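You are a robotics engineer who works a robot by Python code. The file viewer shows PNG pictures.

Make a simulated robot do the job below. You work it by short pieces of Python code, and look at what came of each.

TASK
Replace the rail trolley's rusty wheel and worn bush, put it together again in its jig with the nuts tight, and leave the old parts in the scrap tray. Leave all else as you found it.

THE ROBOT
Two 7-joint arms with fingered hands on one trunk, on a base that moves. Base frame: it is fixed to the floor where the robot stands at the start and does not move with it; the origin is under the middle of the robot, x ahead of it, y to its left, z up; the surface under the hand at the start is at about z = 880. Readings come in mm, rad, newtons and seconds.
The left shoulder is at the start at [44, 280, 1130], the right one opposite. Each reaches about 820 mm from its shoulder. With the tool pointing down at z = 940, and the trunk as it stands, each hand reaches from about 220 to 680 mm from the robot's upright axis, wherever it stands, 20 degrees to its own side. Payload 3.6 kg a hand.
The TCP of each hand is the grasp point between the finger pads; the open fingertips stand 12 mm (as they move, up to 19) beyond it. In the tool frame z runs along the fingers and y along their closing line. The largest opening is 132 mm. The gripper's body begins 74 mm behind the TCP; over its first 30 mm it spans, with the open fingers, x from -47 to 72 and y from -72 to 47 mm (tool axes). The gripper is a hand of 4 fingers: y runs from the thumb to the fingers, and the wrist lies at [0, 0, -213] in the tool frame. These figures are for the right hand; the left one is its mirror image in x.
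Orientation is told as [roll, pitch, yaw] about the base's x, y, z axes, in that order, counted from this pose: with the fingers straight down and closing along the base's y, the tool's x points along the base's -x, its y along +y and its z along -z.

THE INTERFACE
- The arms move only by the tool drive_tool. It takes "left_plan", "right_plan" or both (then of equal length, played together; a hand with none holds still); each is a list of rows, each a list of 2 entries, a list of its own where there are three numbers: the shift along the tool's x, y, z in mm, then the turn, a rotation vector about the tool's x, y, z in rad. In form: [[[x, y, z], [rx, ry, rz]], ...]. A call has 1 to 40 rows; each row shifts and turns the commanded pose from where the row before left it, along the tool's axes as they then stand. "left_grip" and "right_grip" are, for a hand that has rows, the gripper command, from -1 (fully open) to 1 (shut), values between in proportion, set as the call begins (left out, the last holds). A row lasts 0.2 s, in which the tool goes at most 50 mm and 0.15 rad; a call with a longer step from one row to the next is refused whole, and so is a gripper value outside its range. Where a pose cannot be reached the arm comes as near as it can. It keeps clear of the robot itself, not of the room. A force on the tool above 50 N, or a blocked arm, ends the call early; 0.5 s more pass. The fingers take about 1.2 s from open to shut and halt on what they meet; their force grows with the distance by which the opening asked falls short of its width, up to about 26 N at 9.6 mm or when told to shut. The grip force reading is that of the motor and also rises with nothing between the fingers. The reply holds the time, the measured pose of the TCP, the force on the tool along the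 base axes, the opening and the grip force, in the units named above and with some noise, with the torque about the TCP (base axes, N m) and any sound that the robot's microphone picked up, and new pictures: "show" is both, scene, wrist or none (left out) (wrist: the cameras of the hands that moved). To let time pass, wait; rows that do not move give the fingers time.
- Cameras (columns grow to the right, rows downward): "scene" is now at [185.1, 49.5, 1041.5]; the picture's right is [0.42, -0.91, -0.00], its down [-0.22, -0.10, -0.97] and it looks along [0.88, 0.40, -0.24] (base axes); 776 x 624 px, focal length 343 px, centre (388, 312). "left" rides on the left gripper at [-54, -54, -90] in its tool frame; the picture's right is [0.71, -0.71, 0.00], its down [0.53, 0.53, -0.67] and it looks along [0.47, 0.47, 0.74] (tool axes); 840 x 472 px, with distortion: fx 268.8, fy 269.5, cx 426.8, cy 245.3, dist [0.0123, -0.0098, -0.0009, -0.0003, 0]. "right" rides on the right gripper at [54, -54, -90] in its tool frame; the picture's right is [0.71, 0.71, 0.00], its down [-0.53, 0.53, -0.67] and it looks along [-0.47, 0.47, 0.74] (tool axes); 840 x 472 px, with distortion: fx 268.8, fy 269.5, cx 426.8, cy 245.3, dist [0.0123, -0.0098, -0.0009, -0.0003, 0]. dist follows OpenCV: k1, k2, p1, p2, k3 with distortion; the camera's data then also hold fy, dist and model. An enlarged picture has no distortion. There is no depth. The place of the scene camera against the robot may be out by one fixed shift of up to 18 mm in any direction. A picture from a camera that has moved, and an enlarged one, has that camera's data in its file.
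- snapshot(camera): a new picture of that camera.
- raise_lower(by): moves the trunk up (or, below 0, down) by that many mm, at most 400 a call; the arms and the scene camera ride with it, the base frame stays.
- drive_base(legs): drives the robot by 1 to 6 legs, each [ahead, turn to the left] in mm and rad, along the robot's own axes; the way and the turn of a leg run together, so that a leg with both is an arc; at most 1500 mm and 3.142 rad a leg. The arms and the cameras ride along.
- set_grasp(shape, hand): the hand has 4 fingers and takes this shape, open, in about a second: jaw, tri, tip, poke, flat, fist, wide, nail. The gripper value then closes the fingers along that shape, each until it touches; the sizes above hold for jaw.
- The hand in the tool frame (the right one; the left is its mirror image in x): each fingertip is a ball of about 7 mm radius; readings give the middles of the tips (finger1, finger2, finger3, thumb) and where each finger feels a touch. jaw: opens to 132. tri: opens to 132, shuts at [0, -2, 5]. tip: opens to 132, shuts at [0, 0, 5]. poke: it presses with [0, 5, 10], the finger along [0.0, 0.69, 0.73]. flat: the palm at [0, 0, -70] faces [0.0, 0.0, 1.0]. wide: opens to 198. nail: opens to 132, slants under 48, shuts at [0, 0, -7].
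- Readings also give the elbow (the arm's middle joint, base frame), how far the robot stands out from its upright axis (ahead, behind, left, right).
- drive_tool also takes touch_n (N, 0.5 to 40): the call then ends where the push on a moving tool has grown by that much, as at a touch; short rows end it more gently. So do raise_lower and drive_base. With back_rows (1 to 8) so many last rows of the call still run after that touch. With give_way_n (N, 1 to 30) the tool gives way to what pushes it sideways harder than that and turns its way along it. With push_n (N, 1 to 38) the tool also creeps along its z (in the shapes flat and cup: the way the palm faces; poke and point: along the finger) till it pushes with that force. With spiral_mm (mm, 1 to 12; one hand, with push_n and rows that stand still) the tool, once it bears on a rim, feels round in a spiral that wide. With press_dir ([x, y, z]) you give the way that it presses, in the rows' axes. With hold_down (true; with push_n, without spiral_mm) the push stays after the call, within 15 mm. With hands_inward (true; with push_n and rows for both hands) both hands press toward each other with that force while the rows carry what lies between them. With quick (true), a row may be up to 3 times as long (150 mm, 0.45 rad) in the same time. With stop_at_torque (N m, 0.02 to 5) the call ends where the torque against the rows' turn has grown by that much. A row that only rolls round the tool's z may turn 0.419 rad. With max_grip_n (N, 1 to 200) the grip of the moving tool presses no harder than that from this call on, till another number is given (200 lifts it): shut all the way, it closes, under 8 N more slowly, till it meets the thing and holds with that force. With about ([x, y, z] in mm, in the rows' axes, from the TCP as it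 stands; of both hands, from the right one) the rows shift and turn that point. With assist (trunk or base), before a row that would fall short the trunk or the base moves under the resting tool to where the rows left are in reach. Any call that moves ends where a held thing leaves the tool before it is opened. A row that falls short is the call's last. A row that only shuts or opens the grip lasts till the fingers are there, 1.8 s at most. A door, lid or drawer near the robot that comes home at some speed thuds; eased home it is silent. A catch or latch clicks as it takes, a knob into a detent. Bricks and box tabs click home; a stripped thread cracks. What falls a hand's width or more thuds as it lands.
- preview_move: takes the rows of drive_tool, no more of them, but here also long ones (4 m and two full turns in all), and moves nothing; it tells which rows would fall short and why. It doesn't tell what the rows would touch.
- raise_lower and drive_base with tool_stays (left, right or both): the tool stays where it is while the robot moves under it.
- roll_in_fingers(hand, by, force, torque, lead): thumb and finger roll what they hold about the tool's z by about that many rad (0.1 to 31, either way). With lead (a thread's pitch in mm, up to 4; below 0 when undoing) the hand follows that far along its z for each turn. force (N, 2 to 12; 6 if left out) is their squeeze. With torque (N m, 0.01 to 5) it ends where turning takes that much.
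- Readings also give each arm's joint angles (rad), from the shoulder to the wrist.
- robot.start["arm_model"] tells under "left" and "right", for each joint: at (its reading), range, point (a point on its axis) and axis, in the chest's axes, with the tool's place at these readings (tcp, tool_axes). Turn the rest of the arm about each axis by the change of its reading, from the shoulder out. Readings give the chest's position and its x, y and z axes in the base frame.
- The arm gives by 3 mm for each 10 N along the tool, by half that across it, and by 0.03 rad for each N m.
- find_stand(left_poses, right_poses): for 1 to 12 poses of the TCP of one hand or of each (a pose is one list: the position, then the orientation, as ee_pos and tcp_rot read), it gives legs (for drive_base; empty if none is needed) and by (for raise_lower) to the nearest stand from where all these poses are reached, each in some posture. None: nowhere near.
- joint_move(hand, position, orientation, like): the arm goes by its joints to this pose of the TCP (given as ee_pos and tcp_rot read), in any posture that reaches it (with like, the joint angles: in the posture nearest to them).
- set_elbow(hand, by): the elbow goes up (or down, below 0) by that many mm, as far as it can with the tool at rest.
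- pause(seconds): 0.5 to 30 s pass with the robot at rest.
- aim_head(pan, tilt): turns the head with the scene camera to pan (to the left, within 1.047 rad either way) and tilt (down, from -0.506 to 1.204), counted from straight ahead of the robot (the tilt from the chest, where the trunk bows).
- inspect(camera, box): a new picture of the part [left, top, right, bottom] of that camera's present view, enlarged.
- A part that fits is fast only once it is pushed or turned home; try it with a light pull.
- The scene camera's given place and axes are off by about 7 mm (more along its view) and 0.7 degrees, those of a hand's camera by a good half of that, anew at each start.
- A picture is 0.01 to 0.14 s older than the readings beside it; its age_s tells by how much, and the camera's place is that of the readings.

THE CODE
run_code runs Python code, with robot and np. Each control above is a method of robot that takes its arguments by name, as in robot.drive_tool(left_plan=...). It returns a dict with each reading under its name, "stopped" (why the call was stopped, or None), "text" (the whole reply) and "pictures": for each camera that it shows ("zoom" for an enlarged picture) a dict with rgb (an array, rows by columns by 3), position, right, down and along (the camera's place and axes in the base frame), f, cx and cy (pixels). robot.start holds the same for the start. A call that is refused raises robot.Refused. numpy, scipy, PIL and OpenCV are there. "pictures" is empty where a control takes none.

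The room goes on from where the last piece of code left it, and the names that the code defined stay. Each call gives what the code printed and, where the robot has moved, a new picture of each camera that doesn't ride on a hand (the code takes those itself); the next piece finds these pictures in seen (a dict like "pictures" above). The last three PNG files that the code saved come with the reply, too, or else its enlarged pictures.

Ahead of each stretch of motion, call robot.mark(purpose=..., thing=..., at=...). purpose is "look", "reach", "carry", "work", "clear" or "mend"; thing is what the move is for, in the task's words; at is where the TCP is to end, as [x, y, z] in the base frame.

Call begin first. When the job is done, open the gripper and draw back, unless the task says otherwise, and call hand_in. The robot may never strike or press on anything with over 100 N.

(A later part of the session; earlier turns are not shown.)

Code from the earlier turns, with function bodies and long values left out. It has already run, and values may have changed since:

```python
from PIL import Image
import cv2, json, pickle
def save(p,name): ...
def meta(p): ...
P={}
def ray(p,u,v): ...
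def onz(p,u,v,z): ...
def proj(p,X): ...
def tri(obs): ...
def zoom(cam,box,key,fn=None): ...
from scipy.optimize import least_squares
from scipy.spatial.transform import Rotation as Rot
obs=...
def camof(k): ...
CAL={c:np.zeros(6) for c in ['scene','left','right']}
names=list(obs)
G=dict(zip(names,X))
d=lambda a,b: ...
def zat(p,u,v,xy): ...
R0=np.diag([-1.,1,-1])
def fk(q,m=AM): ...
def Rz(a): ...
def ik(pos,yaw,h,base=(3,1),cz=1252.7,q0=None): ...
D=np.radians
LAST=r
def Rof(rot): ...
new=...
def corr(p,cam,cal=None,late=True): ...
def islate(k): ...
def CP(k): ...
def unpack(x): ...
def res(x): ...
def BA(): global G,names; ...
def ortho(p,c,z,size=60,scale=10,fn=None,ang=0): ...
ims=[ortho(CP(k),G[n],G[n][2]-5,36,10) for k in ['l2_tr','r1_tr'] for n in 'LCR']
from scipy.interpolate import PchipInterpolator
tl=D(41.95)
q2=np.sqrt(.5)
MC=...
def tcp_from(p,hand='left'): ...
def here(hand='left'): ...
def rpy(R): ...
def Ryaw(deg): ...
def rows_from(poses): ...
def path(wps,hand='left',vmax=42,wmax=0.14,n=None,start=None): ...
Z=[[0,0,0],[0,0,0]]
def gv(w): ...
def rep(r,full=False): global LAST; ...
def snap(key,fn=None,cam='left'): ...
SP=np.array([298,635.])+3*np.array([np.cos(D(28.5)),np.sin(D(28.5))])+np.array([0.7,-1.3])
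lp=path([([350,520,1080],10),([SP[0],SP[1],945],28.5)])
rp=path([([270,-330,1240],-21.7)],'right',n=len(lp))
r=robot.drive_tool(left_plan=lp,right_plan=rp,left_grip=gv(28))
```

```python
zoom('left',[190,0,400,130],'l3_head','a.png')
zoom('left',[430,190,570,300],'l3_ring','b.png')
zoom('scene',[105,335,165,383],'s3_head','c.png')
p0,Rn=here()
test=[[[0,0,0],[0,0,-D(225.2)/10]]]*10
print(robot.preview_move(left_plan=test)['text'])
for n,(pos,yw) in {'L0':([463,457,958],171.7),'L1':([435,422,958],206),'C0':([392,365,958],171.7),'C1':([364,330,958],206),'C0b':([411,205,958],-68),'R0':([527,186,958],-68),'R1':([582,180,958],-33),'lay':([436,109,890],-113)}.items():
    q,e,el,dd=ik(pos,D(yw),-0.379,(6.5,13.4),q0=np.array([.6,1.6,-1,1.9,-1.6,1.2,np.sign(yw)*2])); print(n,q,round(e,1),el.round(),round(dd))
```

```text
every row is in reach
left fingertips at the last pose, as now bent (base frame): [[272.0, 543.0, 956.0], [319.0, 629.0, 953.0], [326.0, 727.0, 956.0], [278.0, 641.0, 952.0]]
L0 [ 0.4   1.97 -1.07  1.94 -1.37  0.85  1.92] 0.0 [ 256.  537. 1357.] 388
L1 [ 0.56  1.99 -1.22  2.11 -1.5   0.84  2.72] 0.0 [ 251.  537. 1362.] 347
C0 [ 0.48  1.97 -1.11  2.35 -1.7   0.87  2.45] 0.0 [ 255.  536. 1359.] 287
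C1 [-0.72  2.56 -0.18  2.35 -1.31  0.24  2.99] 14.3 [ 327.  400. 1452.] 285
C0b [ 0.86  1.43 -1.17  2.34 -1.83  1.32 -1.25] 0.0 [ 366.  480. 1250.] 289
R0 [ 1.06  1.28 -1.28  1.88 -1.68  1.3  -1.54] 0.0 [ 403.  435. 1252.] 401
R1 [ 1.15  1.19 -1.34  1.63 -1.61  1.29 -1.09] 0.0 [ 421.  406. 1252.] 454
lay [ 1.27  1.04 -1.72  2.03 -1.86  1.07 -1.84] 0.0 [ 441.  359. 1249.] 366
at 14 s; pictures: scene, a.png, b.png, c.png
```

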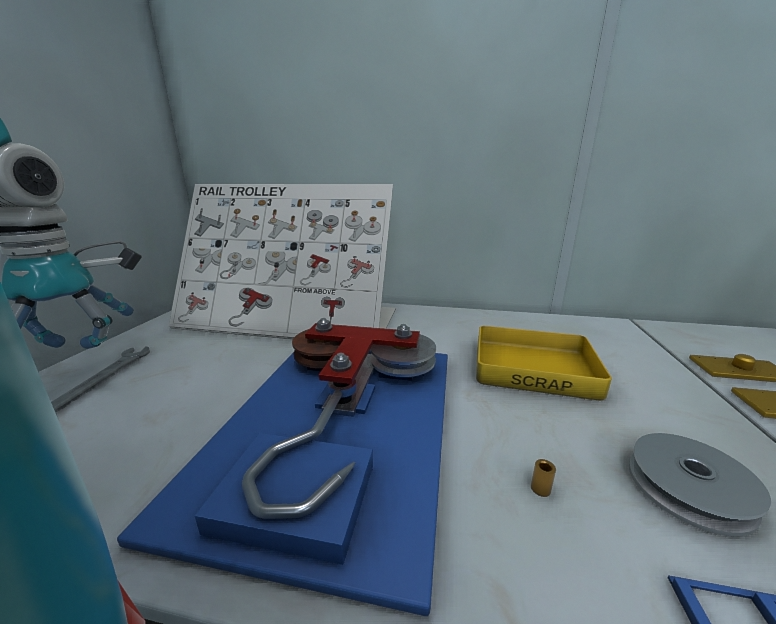

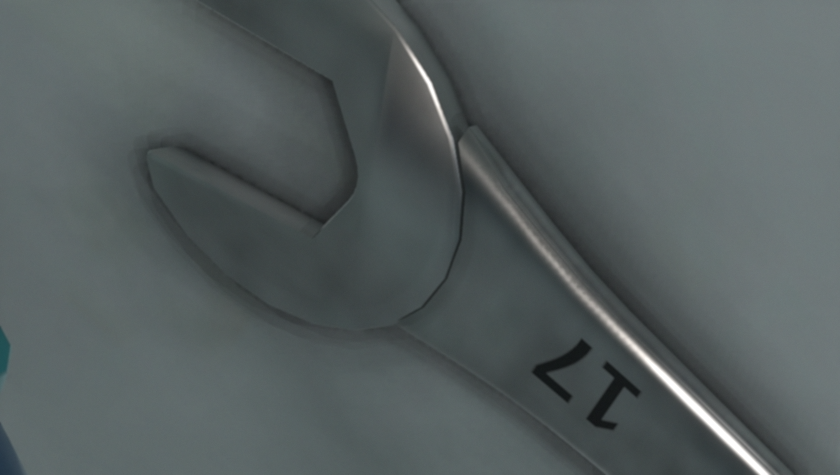

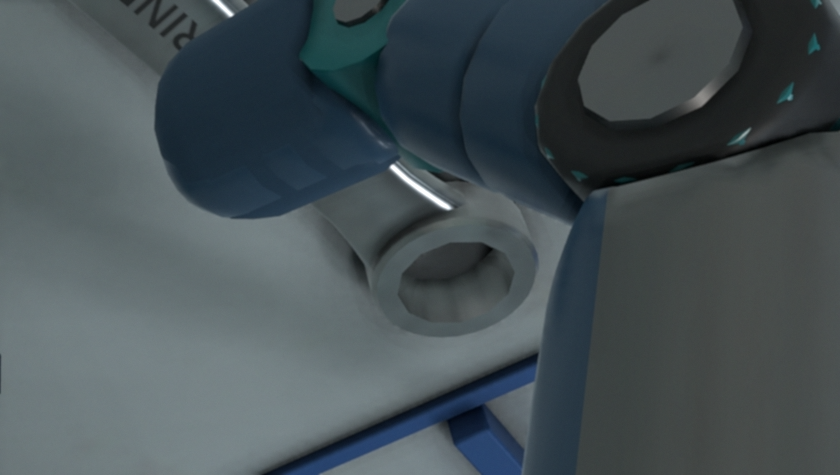

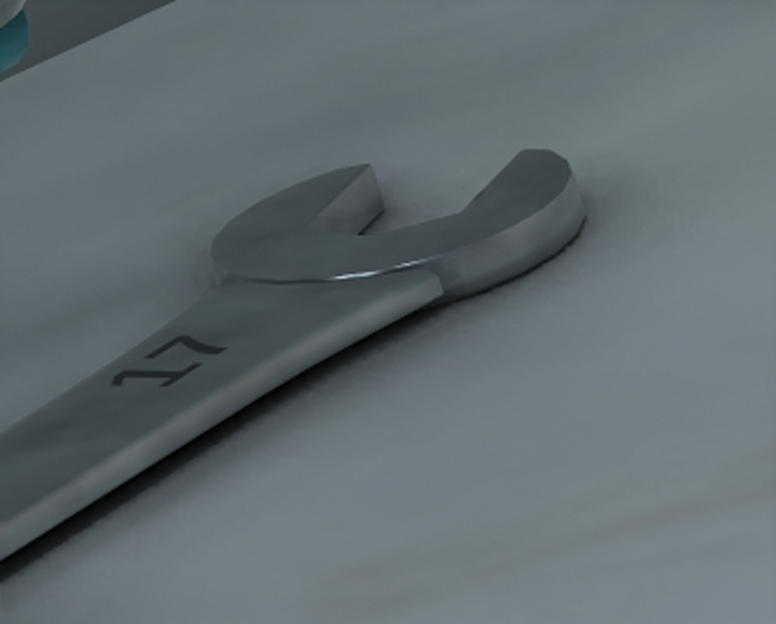

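```python
robot.mark(purpose='reach',thing='spanner',at=[SP[0],SP[1],892])
r=robot.set_grasp(shape='jaw',hand='left')
tot=D(225.2); w=np.array([.4,.8,1,1,1,1,1,1,1,1,.8,.4]); w=w/w.sum()*tot
r=robot.drive_tool(left_plan=[[[0,0,0],[0,0,-float(a)]] for a in w],left_grip=gv(44)); rep(r)
snap('l4','a.png')
zoom('left',[350,200,504,320],'l4_head','b.png')
zoom('scene',[0,270,170,410],'s4_sp','c.png')
```

```text
t 17.6 stop: None | tcp [299.07 634.29 946.19] rpy [  -0.07    0.27 -106.4 ] | F [-0.9, -0.5, 0.4] M [0.05, 0.01, 0.01] w 43.3 gf 0.0
    left_fingertips: [[-28.3, 0.2, 5.0], [0.6, 28.1, 5.5], [30.0, -0.4, 5.0], [-0.4, -27.8, 4.5]]
    left_joint angles: [0.037, 2.211, -1.524, 1.834, -0.182, 0.377, 1.869]
    left joints allow a turn about the tool's z of: [5.585, -2.094]
at 18 s; pictures: scene, a.png, b.png, c.png
```

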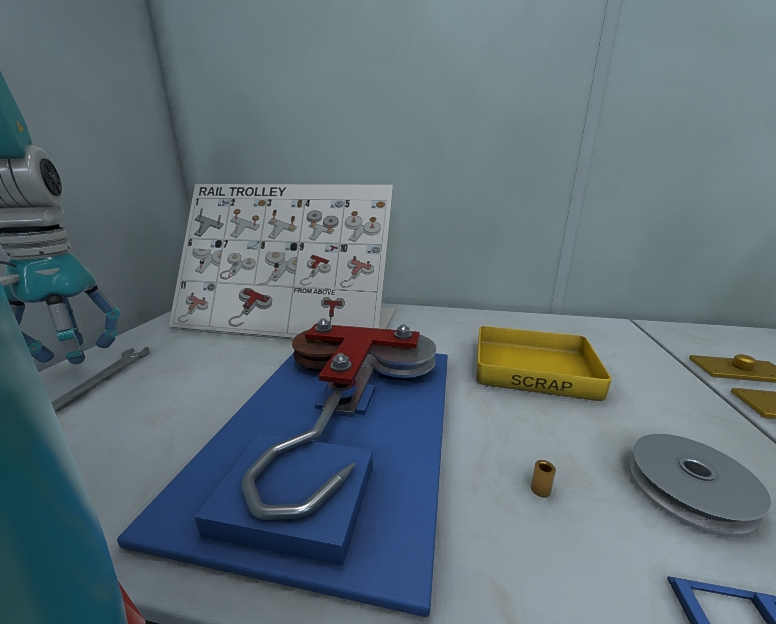

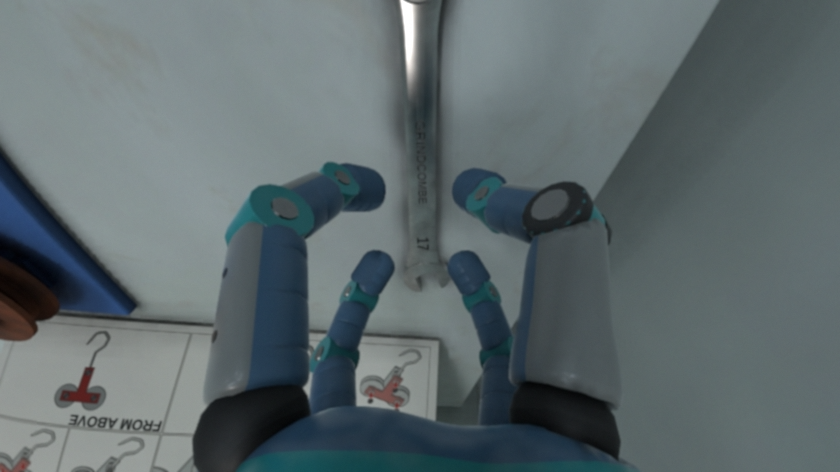

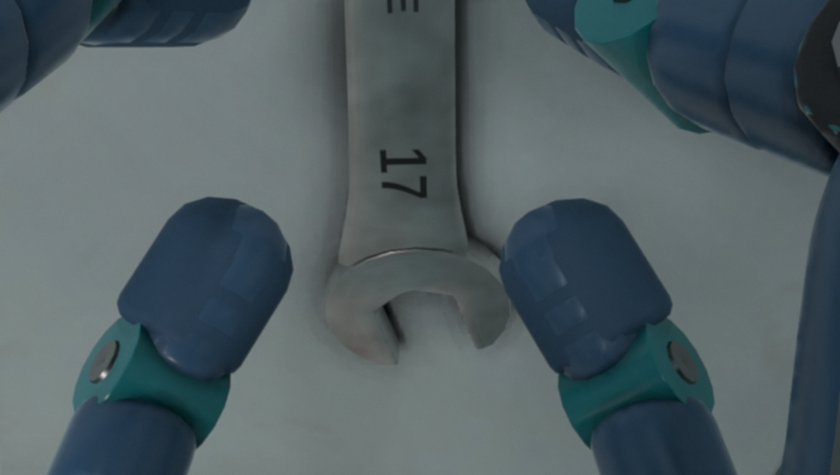

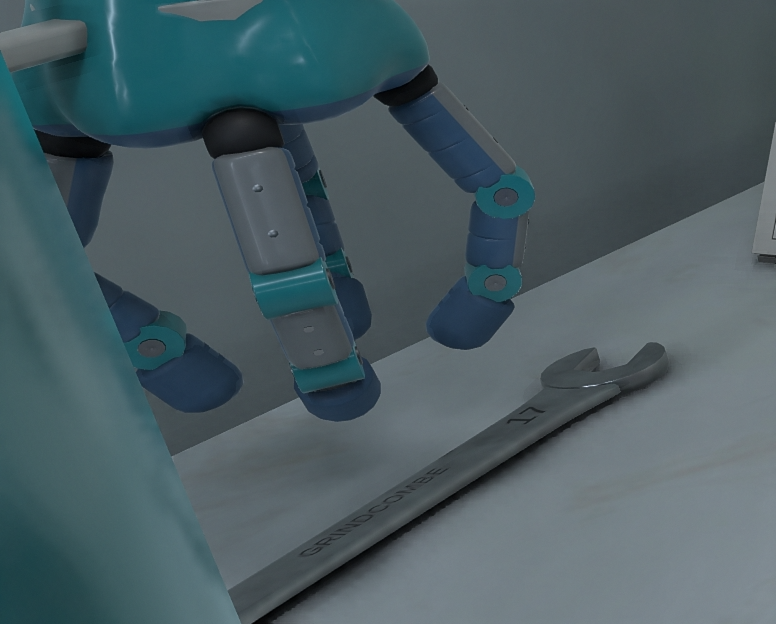

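```python
obs['s7']=[('l3_head',533,370),('l4_head',426,198),('s3_head',180,337),('l2_sp',246,273)]
obs['jtL']=[('l3_head',148,152),('l4_head',478,348),('s3_head',372,164),('l2_sp',125,301)]
obs['jtR']=[('l4_head',397,364),('s3_head',525,150),('l2_sp',97,270)]
obs['thR']=[('l3_head',332,81),('l4_head',381,305),('s3_head',458,212)]
obs['thL']=[('l3_head',315,237),('l4_head',455,294)]
obs['ring']+= [('l3_ring',455,282)]
obs['tc']+=[('l3',456,354)]
obs['rk1']+=[('l3',673,209)]
sol=BA()
print(d('thL','thR'),d('jtL','jtR'))
for a,b in [('thL','jtL'),('thR','jtR'),('ring','s7')]:
    v=G[b]-G[a]; print(a,b,np.degrees(np.arctan2(v[1],v[0])),np.linalg.norm(v))
zz=G['s7'][2]
i1=ortho(CP('l4'),[298,635],zz,230,4,None,D(28))[360:560]
i2=ortho(CP('l3'),[298,635],zz,230,4,None,D(28))[360:560]
i3=ortho(CP('l2_sp'),[298,635],zz,230,4,None,D(28))[360:560]
im=np.vstack([i1,i2,i3]).copy()
for y in (100,300,500): im[y,::4]=(255,0,0)
im[::4,460]=(255,0,0)
Image.fromarray(im).save('a.png')
c=(G['thL']+G['thR'])/2
Image.fromarray(np.hstack([ortho(CP(k),c,c[2],50,10,None,D(43.5)) for k in ['l3_head','l4_head']])).save('b.png')
```

```text
rms 0.7105320718549204
scene [-3.41  5.07 -8.13] [0.18 0.46 0.27]
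left [ 2.68 -1.9   1.18] [-0.16  0.15  0.04]
right [-3.    2.34 -0.17] [ 0.   -0.05  0.38]
shift [9.02 1.22 3.53] []
s2 [ 0.4   0.09 -0.24] []
pBL [530.66 410.17 943.98] [('r1_tr', [-5.6, -0.9])]
pFL [494.79 395.28 943.84] []
pBR [590.74 257.01 943.94] []
pFR [554.16 242.98 943.93] [('r1_tr', [3.2, -2.0])]
pIL [516.4  338.32 943.94] []
pIR [530.79 300.48 943.98] []
pSL [421.73 300.44 943.91] []
pSR [436.4  263.57 944.  ] []
L [520.74 381.99 960.32] []
R [565.14 270.12 960.27] []
C [449.17 289.89 960.44] [('rz0', [0.6, 3.5])]
ring [221.77 591.5  890.21] [('lz0', [-2.6, -0.7])]
bush [459.48  56.5  906.94] []
wheel [534.98 -63.41 905.51] []
rk1 [224.37 478.54 880.84] []
jFR [309.05 101.64 887.62] []
jFL [218.05 333.28 887.63] [('s1', [-0.0, -1.8])]
jBR [643.06 231.7  888.47] []
tc [ 56.43 666.02 877.51] []
s7 [351.67 668.6  885.23] []
jtL [386.63 701.2  884.58] []
jtR [399.32 687.47 885.17] []
thR [385.93 676.03 883.21] []
thL [373.38 687.41 884.87] []
17.0 18.7
thL jtL 46.13798147727443 19.12696983808838
thR jtR 40.49598798631555 17.723578988783792
ring s7 30.691600105839786 151.14092810688504
at 18 s; pictures: a.png, b.png
```

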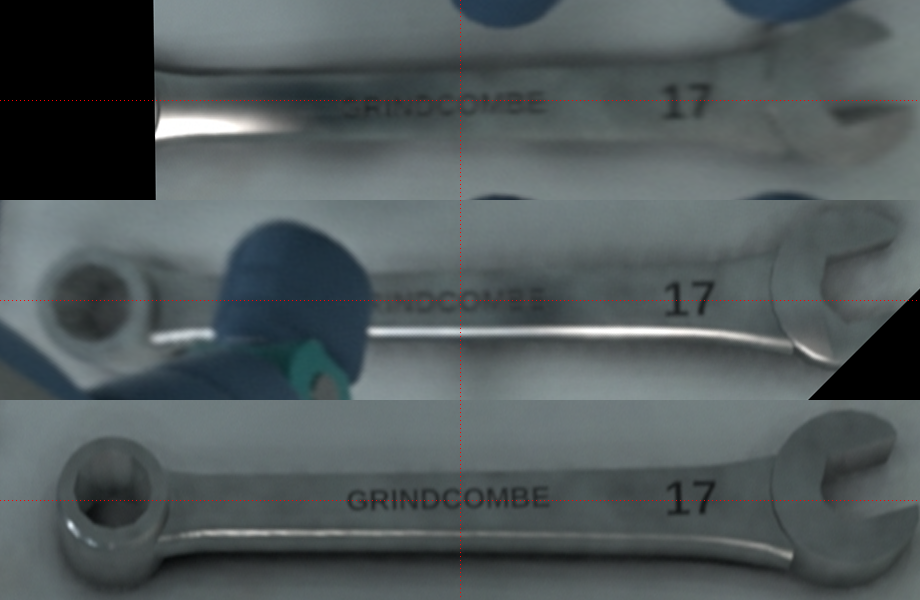

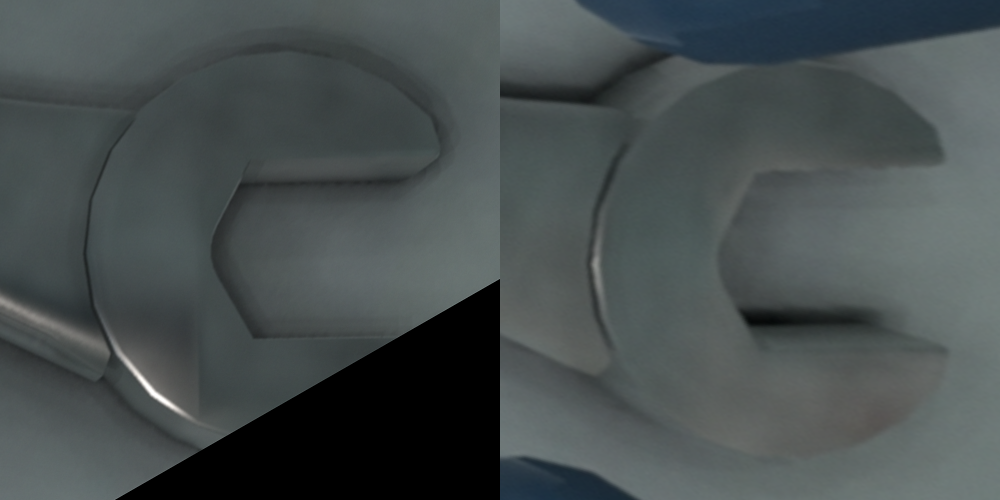

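```python
SPG=np.array([302.6,637.0]); SPY=253.8
robot.mark(purpose='reach',thing='spanner',at=[SPG[0],SPG[1],890])
r=robot.drive_tool(left_plan=path([([SPG[0],SPG[1],899],SPY)],vmax=25)); rep(r)
r=robot.drive_tool(left_plan=path([([SPG[0],SPG[1],886],SPY)],n=9),touch_n=3); rep(r)
snap('l5','a.png')
zoom('scene',[20,330,160,430],'s5_sp','b.png')
```

```text
t 18.9 stop: None | tcp [302.28 639.17 899.31] rpy [   0.04   -0.35 -106.44] | F [-0.8, 0.1, -0.7] M [-0.02, -0.03, 0.0] w 43.3 gf 0.0
    left_fingertips: [[-28.3, 0.2, 5.0], [0.6, 28.1, 5.5], [30.0, -0.4, 5.0], [-0.4, -27.8, 4.5]]
    left_joint angles: [0.014, 2.066, -1.506, 1.745, -0.192, 0.333, 1.876]
    left joints allow a turn about the tool's z of: [5.411, -1.745]
t 20.7 stop: stopped in row 7 (left hand): the force on the tool changed by as much as was asked; the commanded pose now lies on the row's line, as far along as the tool got | tcp [302.73 636.33 892.  ] rpy [   0.     -0.   -105.91] | F [0.0, 0.1, 2.2] M [0.03, 0.03, 0.01] w 43.7 gf 0.0
    left_fingertips: [[-28.3, 0.2, 5.0], [0.6, 28.1, 5.5], [30.0, -0.4, 5.0], [-0.4, -27.8, 4.5]]
    left_touch: [[-27.8, 0.5, 12.0], -, [28.4, 0.7, 12.8], -]
    left_joint angles: [-0.003, 2.053, -1.485, 1.745, -0.216, 0.316, 1.916]
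    left joints allow a turn about the tool's z of: [5.411, -1.745]
    stopped in row 7 (left hand): the force on the tool changed by as much as was asked; the commanded pose now lies on the row's line, as far along as the tool got
at 21 s; pictures: scene, a.png, b.png
```

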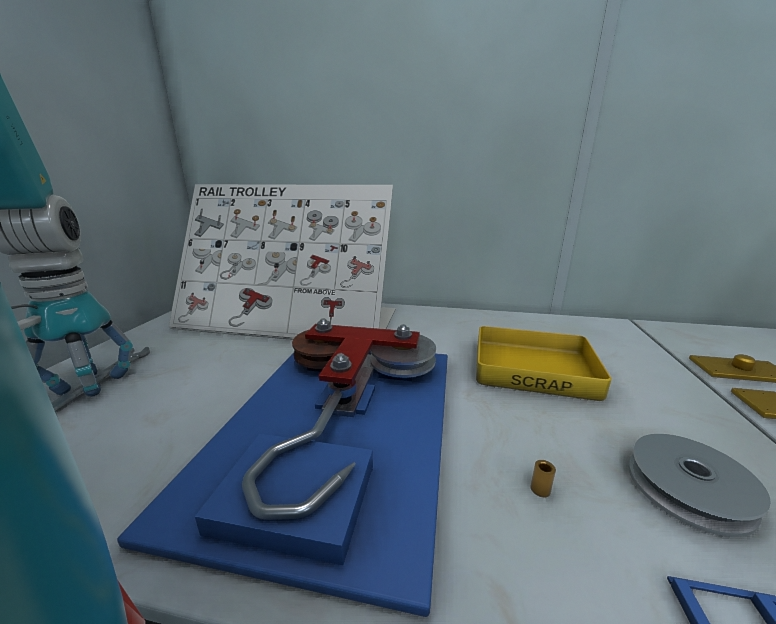

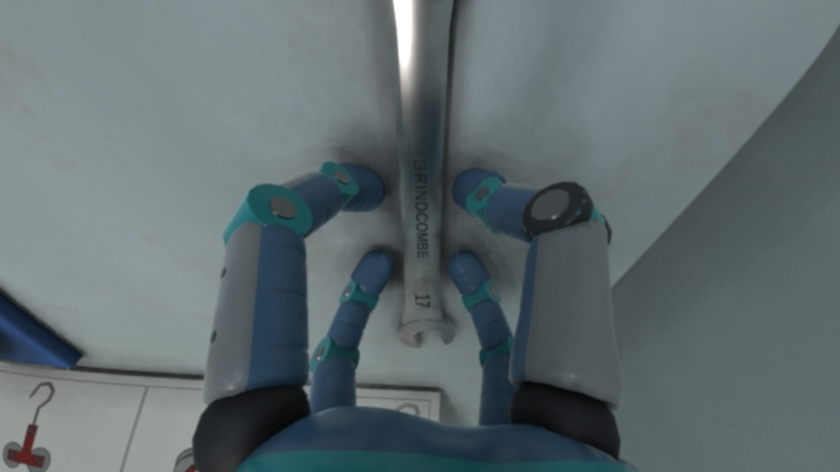

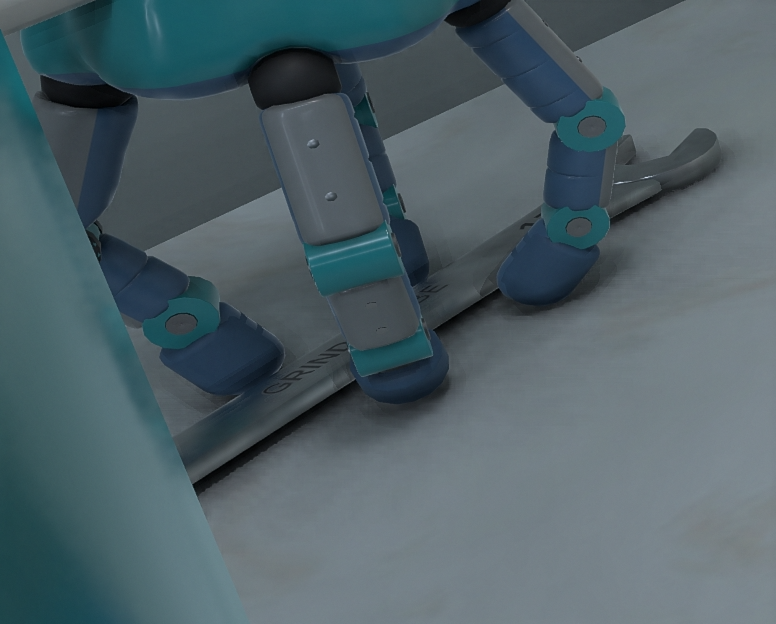

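```python
SP_PICK=here()
r=robot.drive_tool(left_plan=[Z],left_grip=1); rep(r)
r=robot.drive_tool(left_plan=[Z,Z]); rep(r)
snap('l6','a.png'); zoom('left',[350,260,504,380],'l6_head')
robot.mark(purpose='carry',thing='spanner',at=[SPG[0],SPG[1],920])
r=robot.drive_tool(left_plan=[[[0,0,-4],[0,0,0]],[[0,0,-8],[0,0,0]],[[0,0,-8],[0,0,0]],[[0,0,-6],[0,0,0]]]); rep(r)
snap('l7','b.png')
zoom('scene',[20,300,160,430],'s7_sp','c.png')
```

```text
t 22.0 stop: None | tcp [303.15 635.   892.85] rpy [  -0.08   -0.08 -105.87] | F [0.6, 0.9, 2.5] M [-0.01, 0.08, 0.01] w 25.7 gf 25.2
    left_mean force: [-0.07, 0.33, 2.24]
    left_fingertips: [[-15.7, 0.5, 4.3], [0.2, 16.9, 3.6], [17.4, -0.4, 4.8], [-0.2, -15.2, 3.1]]
    left_touch: [[-14.6, -2.6, 7.8], [3.6, 15.6, 8.8], [15.1, 3.3, 8.8], [-2.6, -15.3, 9.5]]
    left_joint angles: [-0.003, 2.054, -1.484, 1.745, -0.218, 0.318, 1.918]
    left joints allow a turn about the tool's z of: [5.411, -1.745]
t 22.6 stop: None | tcp [303.06 635.04 892.66] rpy [  -0.14   -0.12 -105.88] | F [0.4, -0.9, 3.0] M [-0.03, 0.02, 0.04] w 25.6 gf 26.2
    left_mean force: [0.25, -0.22, 2.28]
    left_fingertips: [[-15.7, 0.5, 4.3], [0.2, 16.9, 3.6], [16.1, 0.3, 3.1], [-0.2, -15.2, 3.1]]
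    left_touch: [[-14.9, -2.7, 8.4], [3.2, 15.9, 8.2], [14.6, 3.4, 8.7], [-3.1, -15.0, 9.5]]
    left_joint angles: [-0.003, 2.053, -1.484, 1.745, -0.22, 0.319, 1.92]
    left joints allow a turn about the tool's z of: [5.411, -1.745]
t 23.8 stop: None | tcp [302.35 635.8  917.17] rpy [  -0.05   -0.2  -105.87] | F [0.7, 0.2, -1.8] M [0.0, 0.01, -0.02] w 25.6 gf 25.5
    left_fingertips: [[-15.7, 0.5, 4.3], [0.2, 16.9, 3.6], [16.1, 0.3, 3.1], [-0.2, -15.2, 3.1]]
    left_touch: [[-15.0, -2.8, 7.2], [3.6, 15.8, 8.4], [14.9, 2.9, 9.2], [-3.0, -14.1, 8.5]]
    left_joint angles: [0.005, 2.126, -1.491, 1.784, -0.194, 0.351, 1.897]
    left joints allow a turn about the tool's z of: [5.585, -1.92]
at 24 s; pictures: scene, a.png, b.png, c.png
```

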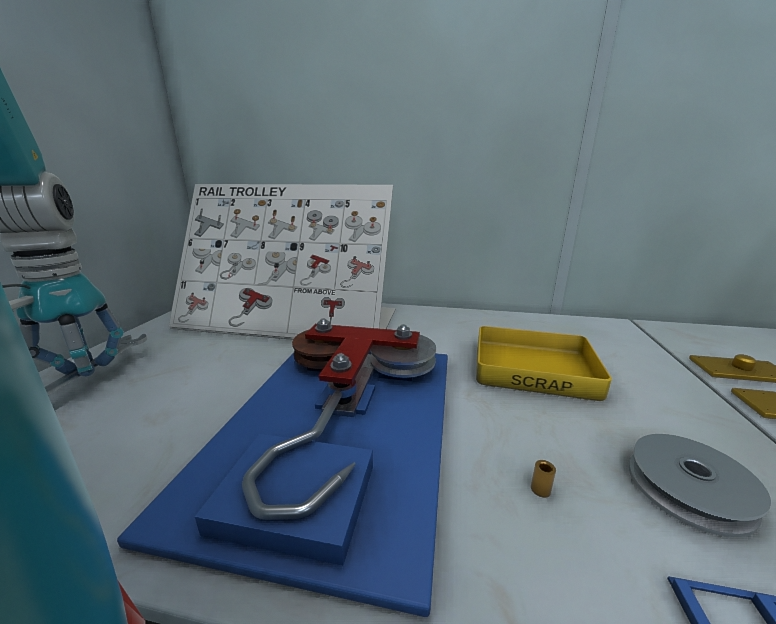

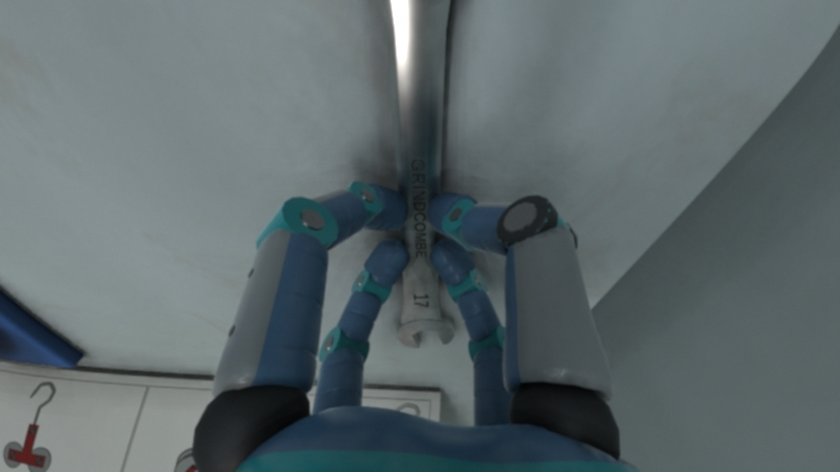

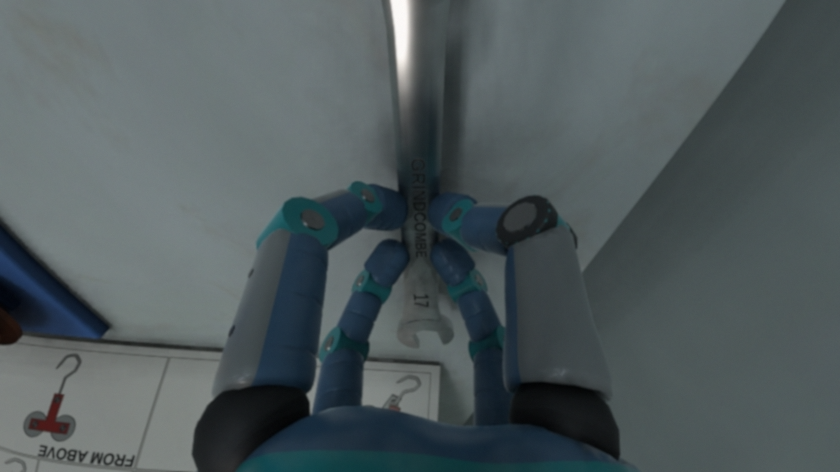

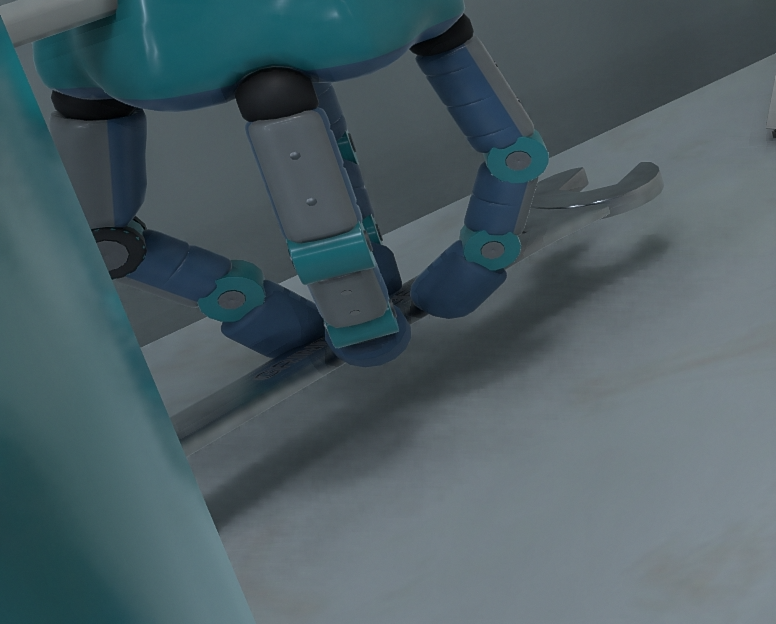

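```python
zoom('left',[385,295,470,360],'l7_head','a.png')
def toolcam(k):
    """camera k in its own tool frame"""
    p=CP(k); t,R=tcp_from(P[k]); q=dict(p)
    q['position']=R.T@(p['position']-t)
    for a in ['right','down','along']: q[a]=R.T@p[a]
    return q
t6,R6=tcp_from(P['l6'])
c=np.array([383.2,685.1,887.3]); ct=R6.T@(c-t6); print(ct)
def ortho_t(k,c,z,size=50,scale=10,ang=45):
    return ortho(toolcam(k),c,z,size,scale,None,D(ang))
Image.fromarray(np.hstack([ortho_t(k,ct,ct[2]) for k in ['l6_head','l7_head']])).save('b.png')
```

```text
[70.09 63.4   5.06]
at 24 s; pictures: a.png, b.png
```

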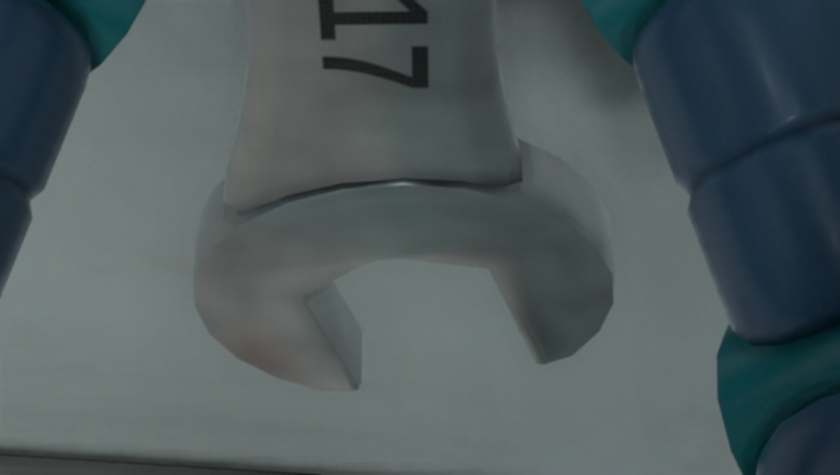

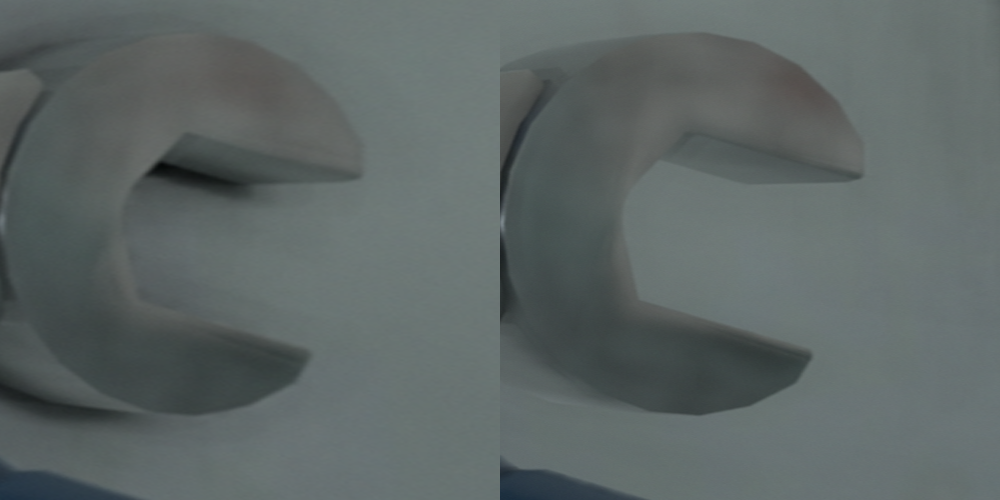

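```python
ZPRI={'tc':(880,0.5),'jtL':(886.6,0.5),'jtR':(886.6,0.5),'thL':(886.6,0.5),'thR':(886.6,0.5)}
res0=res
def res(x):
    cal,X=unpack(x); dd=dict(zip(names,X))
    return np.r_[res0(x),[(dd[n][2]-z)/s for n,(z,s) in ZPRI.items()]]
sol=BA()
def jaw_in_tool(k,pts,z):
    q=toolcam(k); a=[onz(q,u,v,z) for u,v in pts]  # thR,thL,tipR,tipL
    m0=(a[0]+a[1])/2; m1=(a[2]+a[3])/2; dv=(m1-m0)/np.linalg.norm(m1-m0)
    print('gap',np.linalg.norm(a[0]-a[1]),np.linalg.norm(a[2]-a[3]),'len',np.linalg.norm(m1-m0))
    return m0+4.9*dv,np.degrees(np.arctan2(dv[1],dv[0]))
JZ=(R6.T@(np.array([383.2,685.1,886.6])-t6))[2]
JC,JA=jaw_in_tool('l7_head',[(305,296),(490,267),(356,390),(541,364)],JZ); print(JC,JA,np.linalg.norm(JC[:2]))
def sp_pose(nutxy,ztop,jawaz,back=0,side=0):
    """TCP and yaw that put the jaw (top face at ztop) round a nut, jaw pointing along jawaz"""
    yaw=jawaz-(180-JA); R=Ryaw(yaw); a=D(jawaz)
    c=np.array([nutxy[0]-back*np.cos(a)-side*np.sin(a),nutxy[1]-back*np.sin(a)+side*np.cos(a),ztop])
    return c-R@JC,yaw
tp,yw=sp_pose(G['L'],G['L'][2]+8,-38.3,back=32); yw+=360; print(tp,yw)
robot.mark(purpose='carry',thing='spanner to the left nut',at=tp.tolist())
r=robot.drive_tool(left_plan=path([([325,605,975],238),(tp,yw)])); rep(r)
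snap('l8','a.png'); zoom('left',[370,290,480,380],'l8_z','b.png')
zoom('scene',[255,280,365,370],'s8_z','c.png')
```

```text
rms 0.7193450226447571
scene [-3.58  4.84 -8.27] [0.19 0.46 0.28]
left [ 2.71 -0.51 -0.22] [-0.16  0.15  0.04]
right [-2.97  3.53 -1.58] [-0.01 -0.04  0.39]
shift [9.12 1.21 5.17] []
s2 [ 0.38  0.06 -0.25] []
pBL [530.66 410.32 945.95] [('r1_tr', [-5.6, -0.9])]
pFL [494.77 395.42 945.82] []
pBR [590.71 257.13 945.91] []
pFR [554.13 243.09 945.9 ] [('r1_tr', [3.2, -2.1])]
pIL [516.38 338.45 945.92] []
pIR [530.76 300.6  945.95] []
pSL [421.71 300.57 945.88] []
pSR [436.37 263.69 945.97] []
L [520.72 382.12 962.3 ] []
R [565.11 270.24 962.24] []
C [449.14 290.   962.41] [('rz0', [0.6, 3.6])]
ring [221.77 591.54 892.29] [('lz0', [-2.7, -0.7])]
bush [459.44  56.64 908.85] []
wheel [534.92 -63.25 907.41] []
rk1 [224.34 478.63 882.89] []
jFR [309.01 101.79 889.57] []
jFL [218.03 333.4  889.62] [('s1', [-0.0, -1.8])]
jBR [643.03 231.84 890.43] []
tc [ 56.63 665.82 879.88] []
s7 [351.59 668.55 887.42] []
jtL [386.51 701.14 886.7 ] []
jtR [399.49 687.68 886.93] []
thR [385.71 675.74 885.92] [('l4_head', [-2.4, 2.1])]
thL [373.28 687.43 886.84] []
gap 17.958306591149565 18.996540446829368 len 18.802394559493386
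[69.11 65.24  5.76] 29.679044780484613 95.04418167552005
[437.06 476.82 976.06] 171.3790447804846
t 26.9 stop: None | tcp [438.16 476.57 976.17] rpy [ -0.13  -0.   171.31] | F [-0.1, 0.7, -2.0] M [0.01, 0.05, -0.02] w 25.4 gf 26.6
    left_fingertips: [[-15.7, 0.3, 2.7], [0.3, 15.6, 3.6], [16.1, 0.3, 3.1], [-0.2, -15.2, 3.1]]
    left_touch: [[-15.2, -2.9, 7.4], [3.4, 16.5, 10.0], [15.6, 2.9, 10.2], [-2.3, -15.8, 9.0]]
    left_joint angles: [-0.248, 2.231, -0.641, 1.981, -1.011, 0.583, 1.674]
    left joints allow a turn about the tool's z of: [4.712, -2.094]
at 27 s; pictures: scene, a.png, b.png, c.png
```

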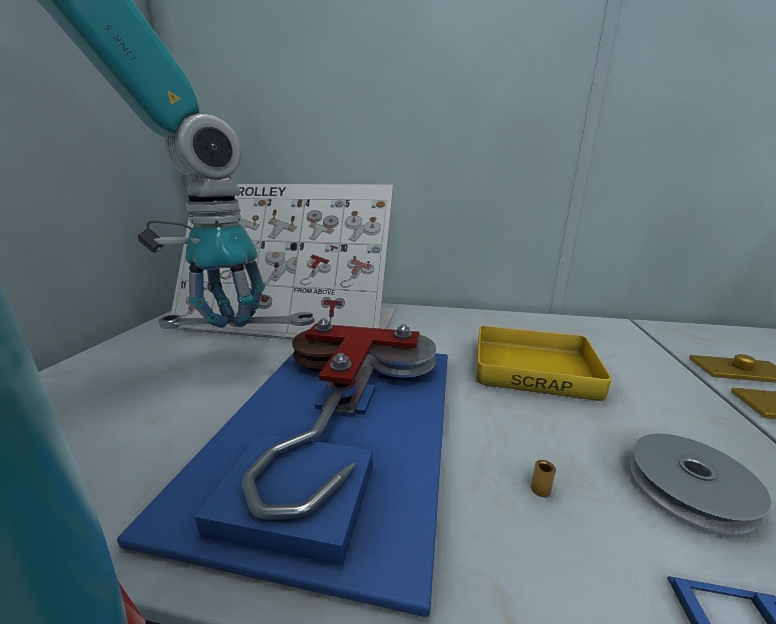

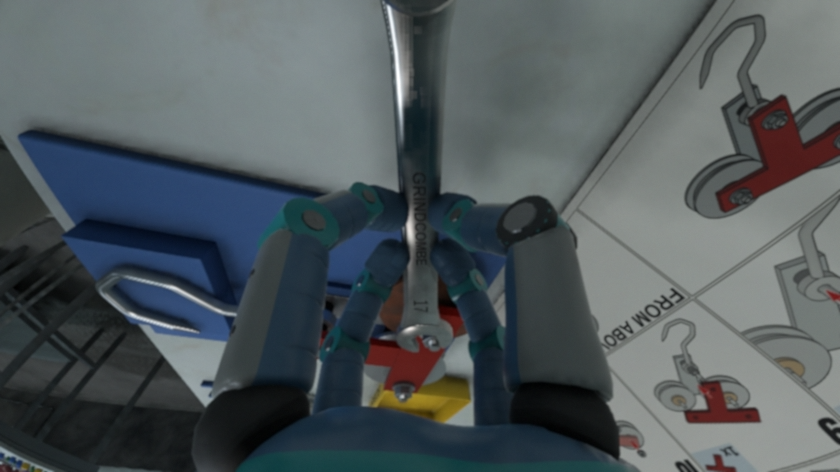

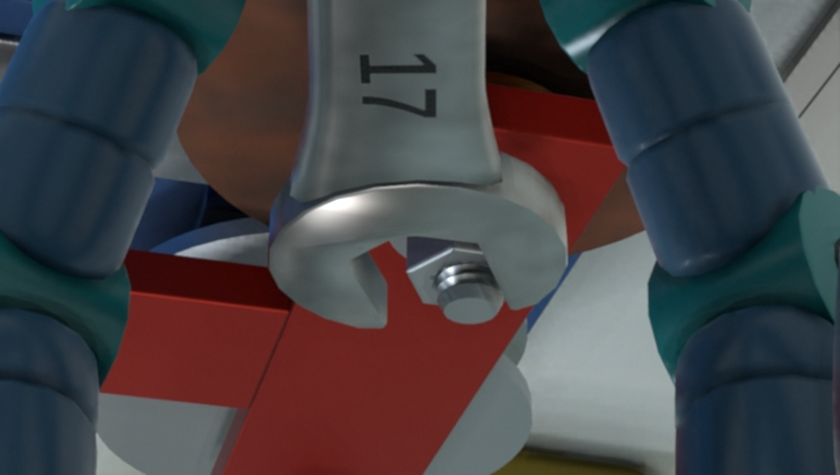

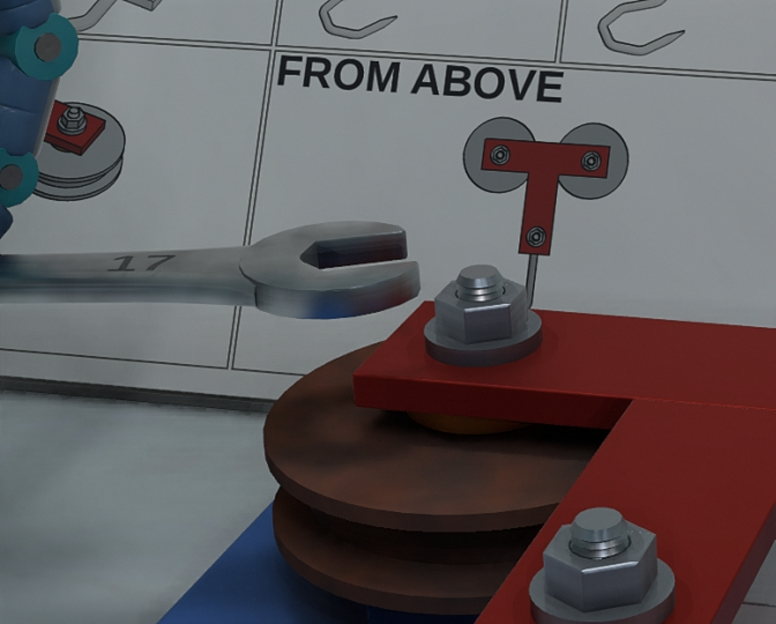

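```python
zoom('left',[385,295,470,360],'l8_head','a.png')
zoom('scene',[283,303,343,351],'s8_head','b.png')
a,b=CP('l8_z'),CP('s8_z')
t8,R8=tcp_from(P['l8_z'])
for n,(p1,p2) in dict(tipL=((513,310),(407,227)),tipR=((386,327),(417,262)),thL=((477,243),(317,240)),stud=((472,307),(480,272)),pFL=((623,173),(354,376)),pIL=((291,310),(633,399)),s7=((436,118),(176,257))).items():
    X,e=tri([(a,*p1),(b,*p2)]); print(n,X,e,R8.T@(X-t8))
for n in ['jtL','jtR','thL','s7']: print(n,R6.T@(G[n]-t6))
print(G['L'],G['pFL'],G['pIL'])
```

```text
tipL [514.96 396.98 971.61] [0.3, 0.3] [87.95 67.09  4.41]
tipR [503.38 382.86 971.2 ] [0.2, 0.2] [78.63 82.8   4.78]
thL [499.9  408.3  971.56] [0.2, 0.2] [71.35 58.17  4.48]
stud [519.98 381.46 963.03] [0.1, 0.1] [95.25 81.69 12.95]
pFL [517.8  411.8  943.95] [11.9, 11.9] [88.52 52.07 32.1 ]
pIL [515.25 336.9  946.42] [0.0, 0.0] [ 97.31 126.49  29.46]
s7 [478.88 427.54 971.19] [0.2, 0.2] [47.66 42.33  4.89]
jtL [86.42 62.19  5.63]
jtR [77.03 78.36  5.38]
thL [69.62 53.22  5.55]
s7 [45.52 37.52  5.06]
[520.72 382.12 962.3 ] [494.77 395.42 945.82] [516.38 338.45 945.92]
at 27 s; pictures: a.png, b.png
```

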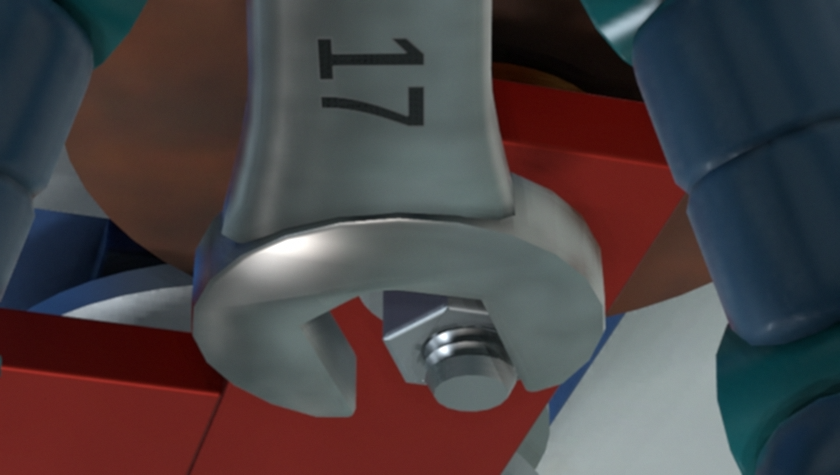

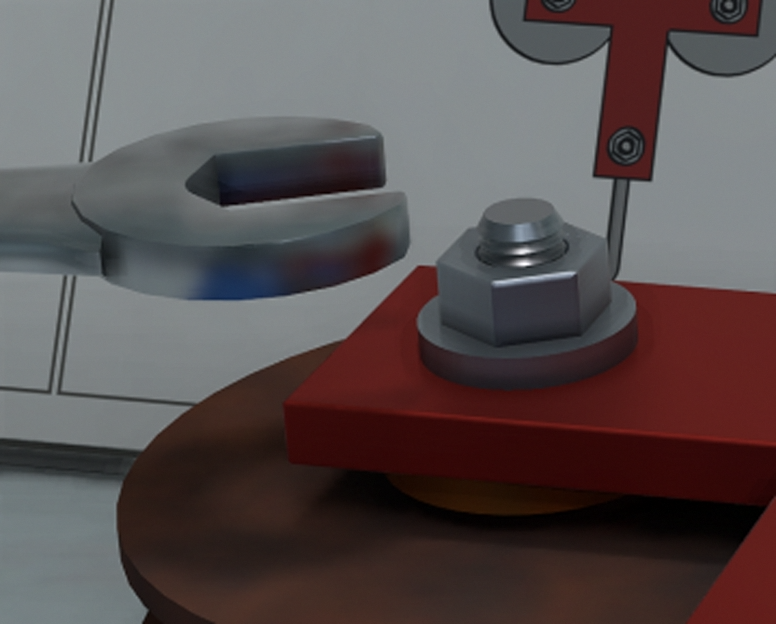

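```python
def hexfit(views,z):
    """views: list of (cam,[(u,v),...]) of the top corners; gives centre, corner angle mod 60, radius"""
    pts=np.array([onz(p,u,v,z)[:2] for p,L in views for u,v in L])
    best=None
    def f(x):
        rel=pts-x[:2]; a=np.arctan2(rel[:,1],rel[:,0]); k=np.round((a-x[2])/D(60))
        return (rel-9.75*np.stack([np.cos(x[2]+k*D(60)),np.sin(x[2]+k*D(60))],1)).ravel()
    near=min('LRC',key=lambda n:np.linalg.norm(G[n][:2]-pts.mean(0)))
    for a0 in (0,20,40):
        s=least_squares(f,np.r_[G[near][:2],D(a0)])
        if best is None or s.cost<best.cost: best=s
    return best.x[:2],np.degrees(best.x[2])%60,np.sqrt(np.mean(best.fun**2))
print(hexfit([(CP('s8_head'),[(438,259),(493,283),(577,272),(608,238)])],958))
print(hexfit([(CP('l8_head'),[(385,338),(448,304),(408,383)])],958))
JC,JA=jaw_in_tool('l8_head',[(308,322),(484,301),(353,415),(527,392)],4.6); print(JC,JA)
NUT={'L':np.array([520.0,381.5])}
tp,yw=sp_pose(NUT['L'],958.2,-38.3,back=26.5); yw+=360; print(tp,yw)
robot.mark(purpose='reach',thing='left nut with the spanner',at=tp.tolist())
r=robot.drive_tool(left_plan=path([(tp,yw)],n=4)); rep(r)
zoom('left',[385,300,480,375],'l9_head','a.png')
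zoom('scene',[285,308,345,356],'s9_head','b.png')
```

```text
(array([520.85, 382.2 ]), np.float64(20.459531278612655), np.float64(0.14602029059930657))
(array([520.27, 380.66]), np.float64(21.99350956615552), np.float64(0.24424068430249066))
gap 16.92782971473704 17.93962513295931 len 18.44093794436308
[71.3  67.83  4.6 ] 31.572854495000307
[436.34 473.64 962.8 ] 173.27285449500033
t 28.2 stop: None | tcp [435.4  474.2  963.14] rpy [ -0.13  -0.04 173.2 ] | F [0.3, 1.4, -0.7] M [0.02, 0.0, -0.01] w 25.4 gf 26.3
    left_fingertips: [[-15.7, 0.3, 2.7], [0.3, 15.6, 3.6], [16.1, 0.3, 3.1], [-0.2, -15.2, 3.1]]
    left_touch: [[-15.3, -2.9, 7.8], [3.3, 16.1, 8.9], [14.9, 3.3, 8.1], [-2.8, -15.4, 9.3]]
    left_joint angles: [-0.314, 2.199, -0.585, 1.981, -1.073, 0.567, 1.765]
    left joints allow a turn about the tool's z of: [4.887, -2.094]
at 28 s; pictures: scene, a.png, b.png
```

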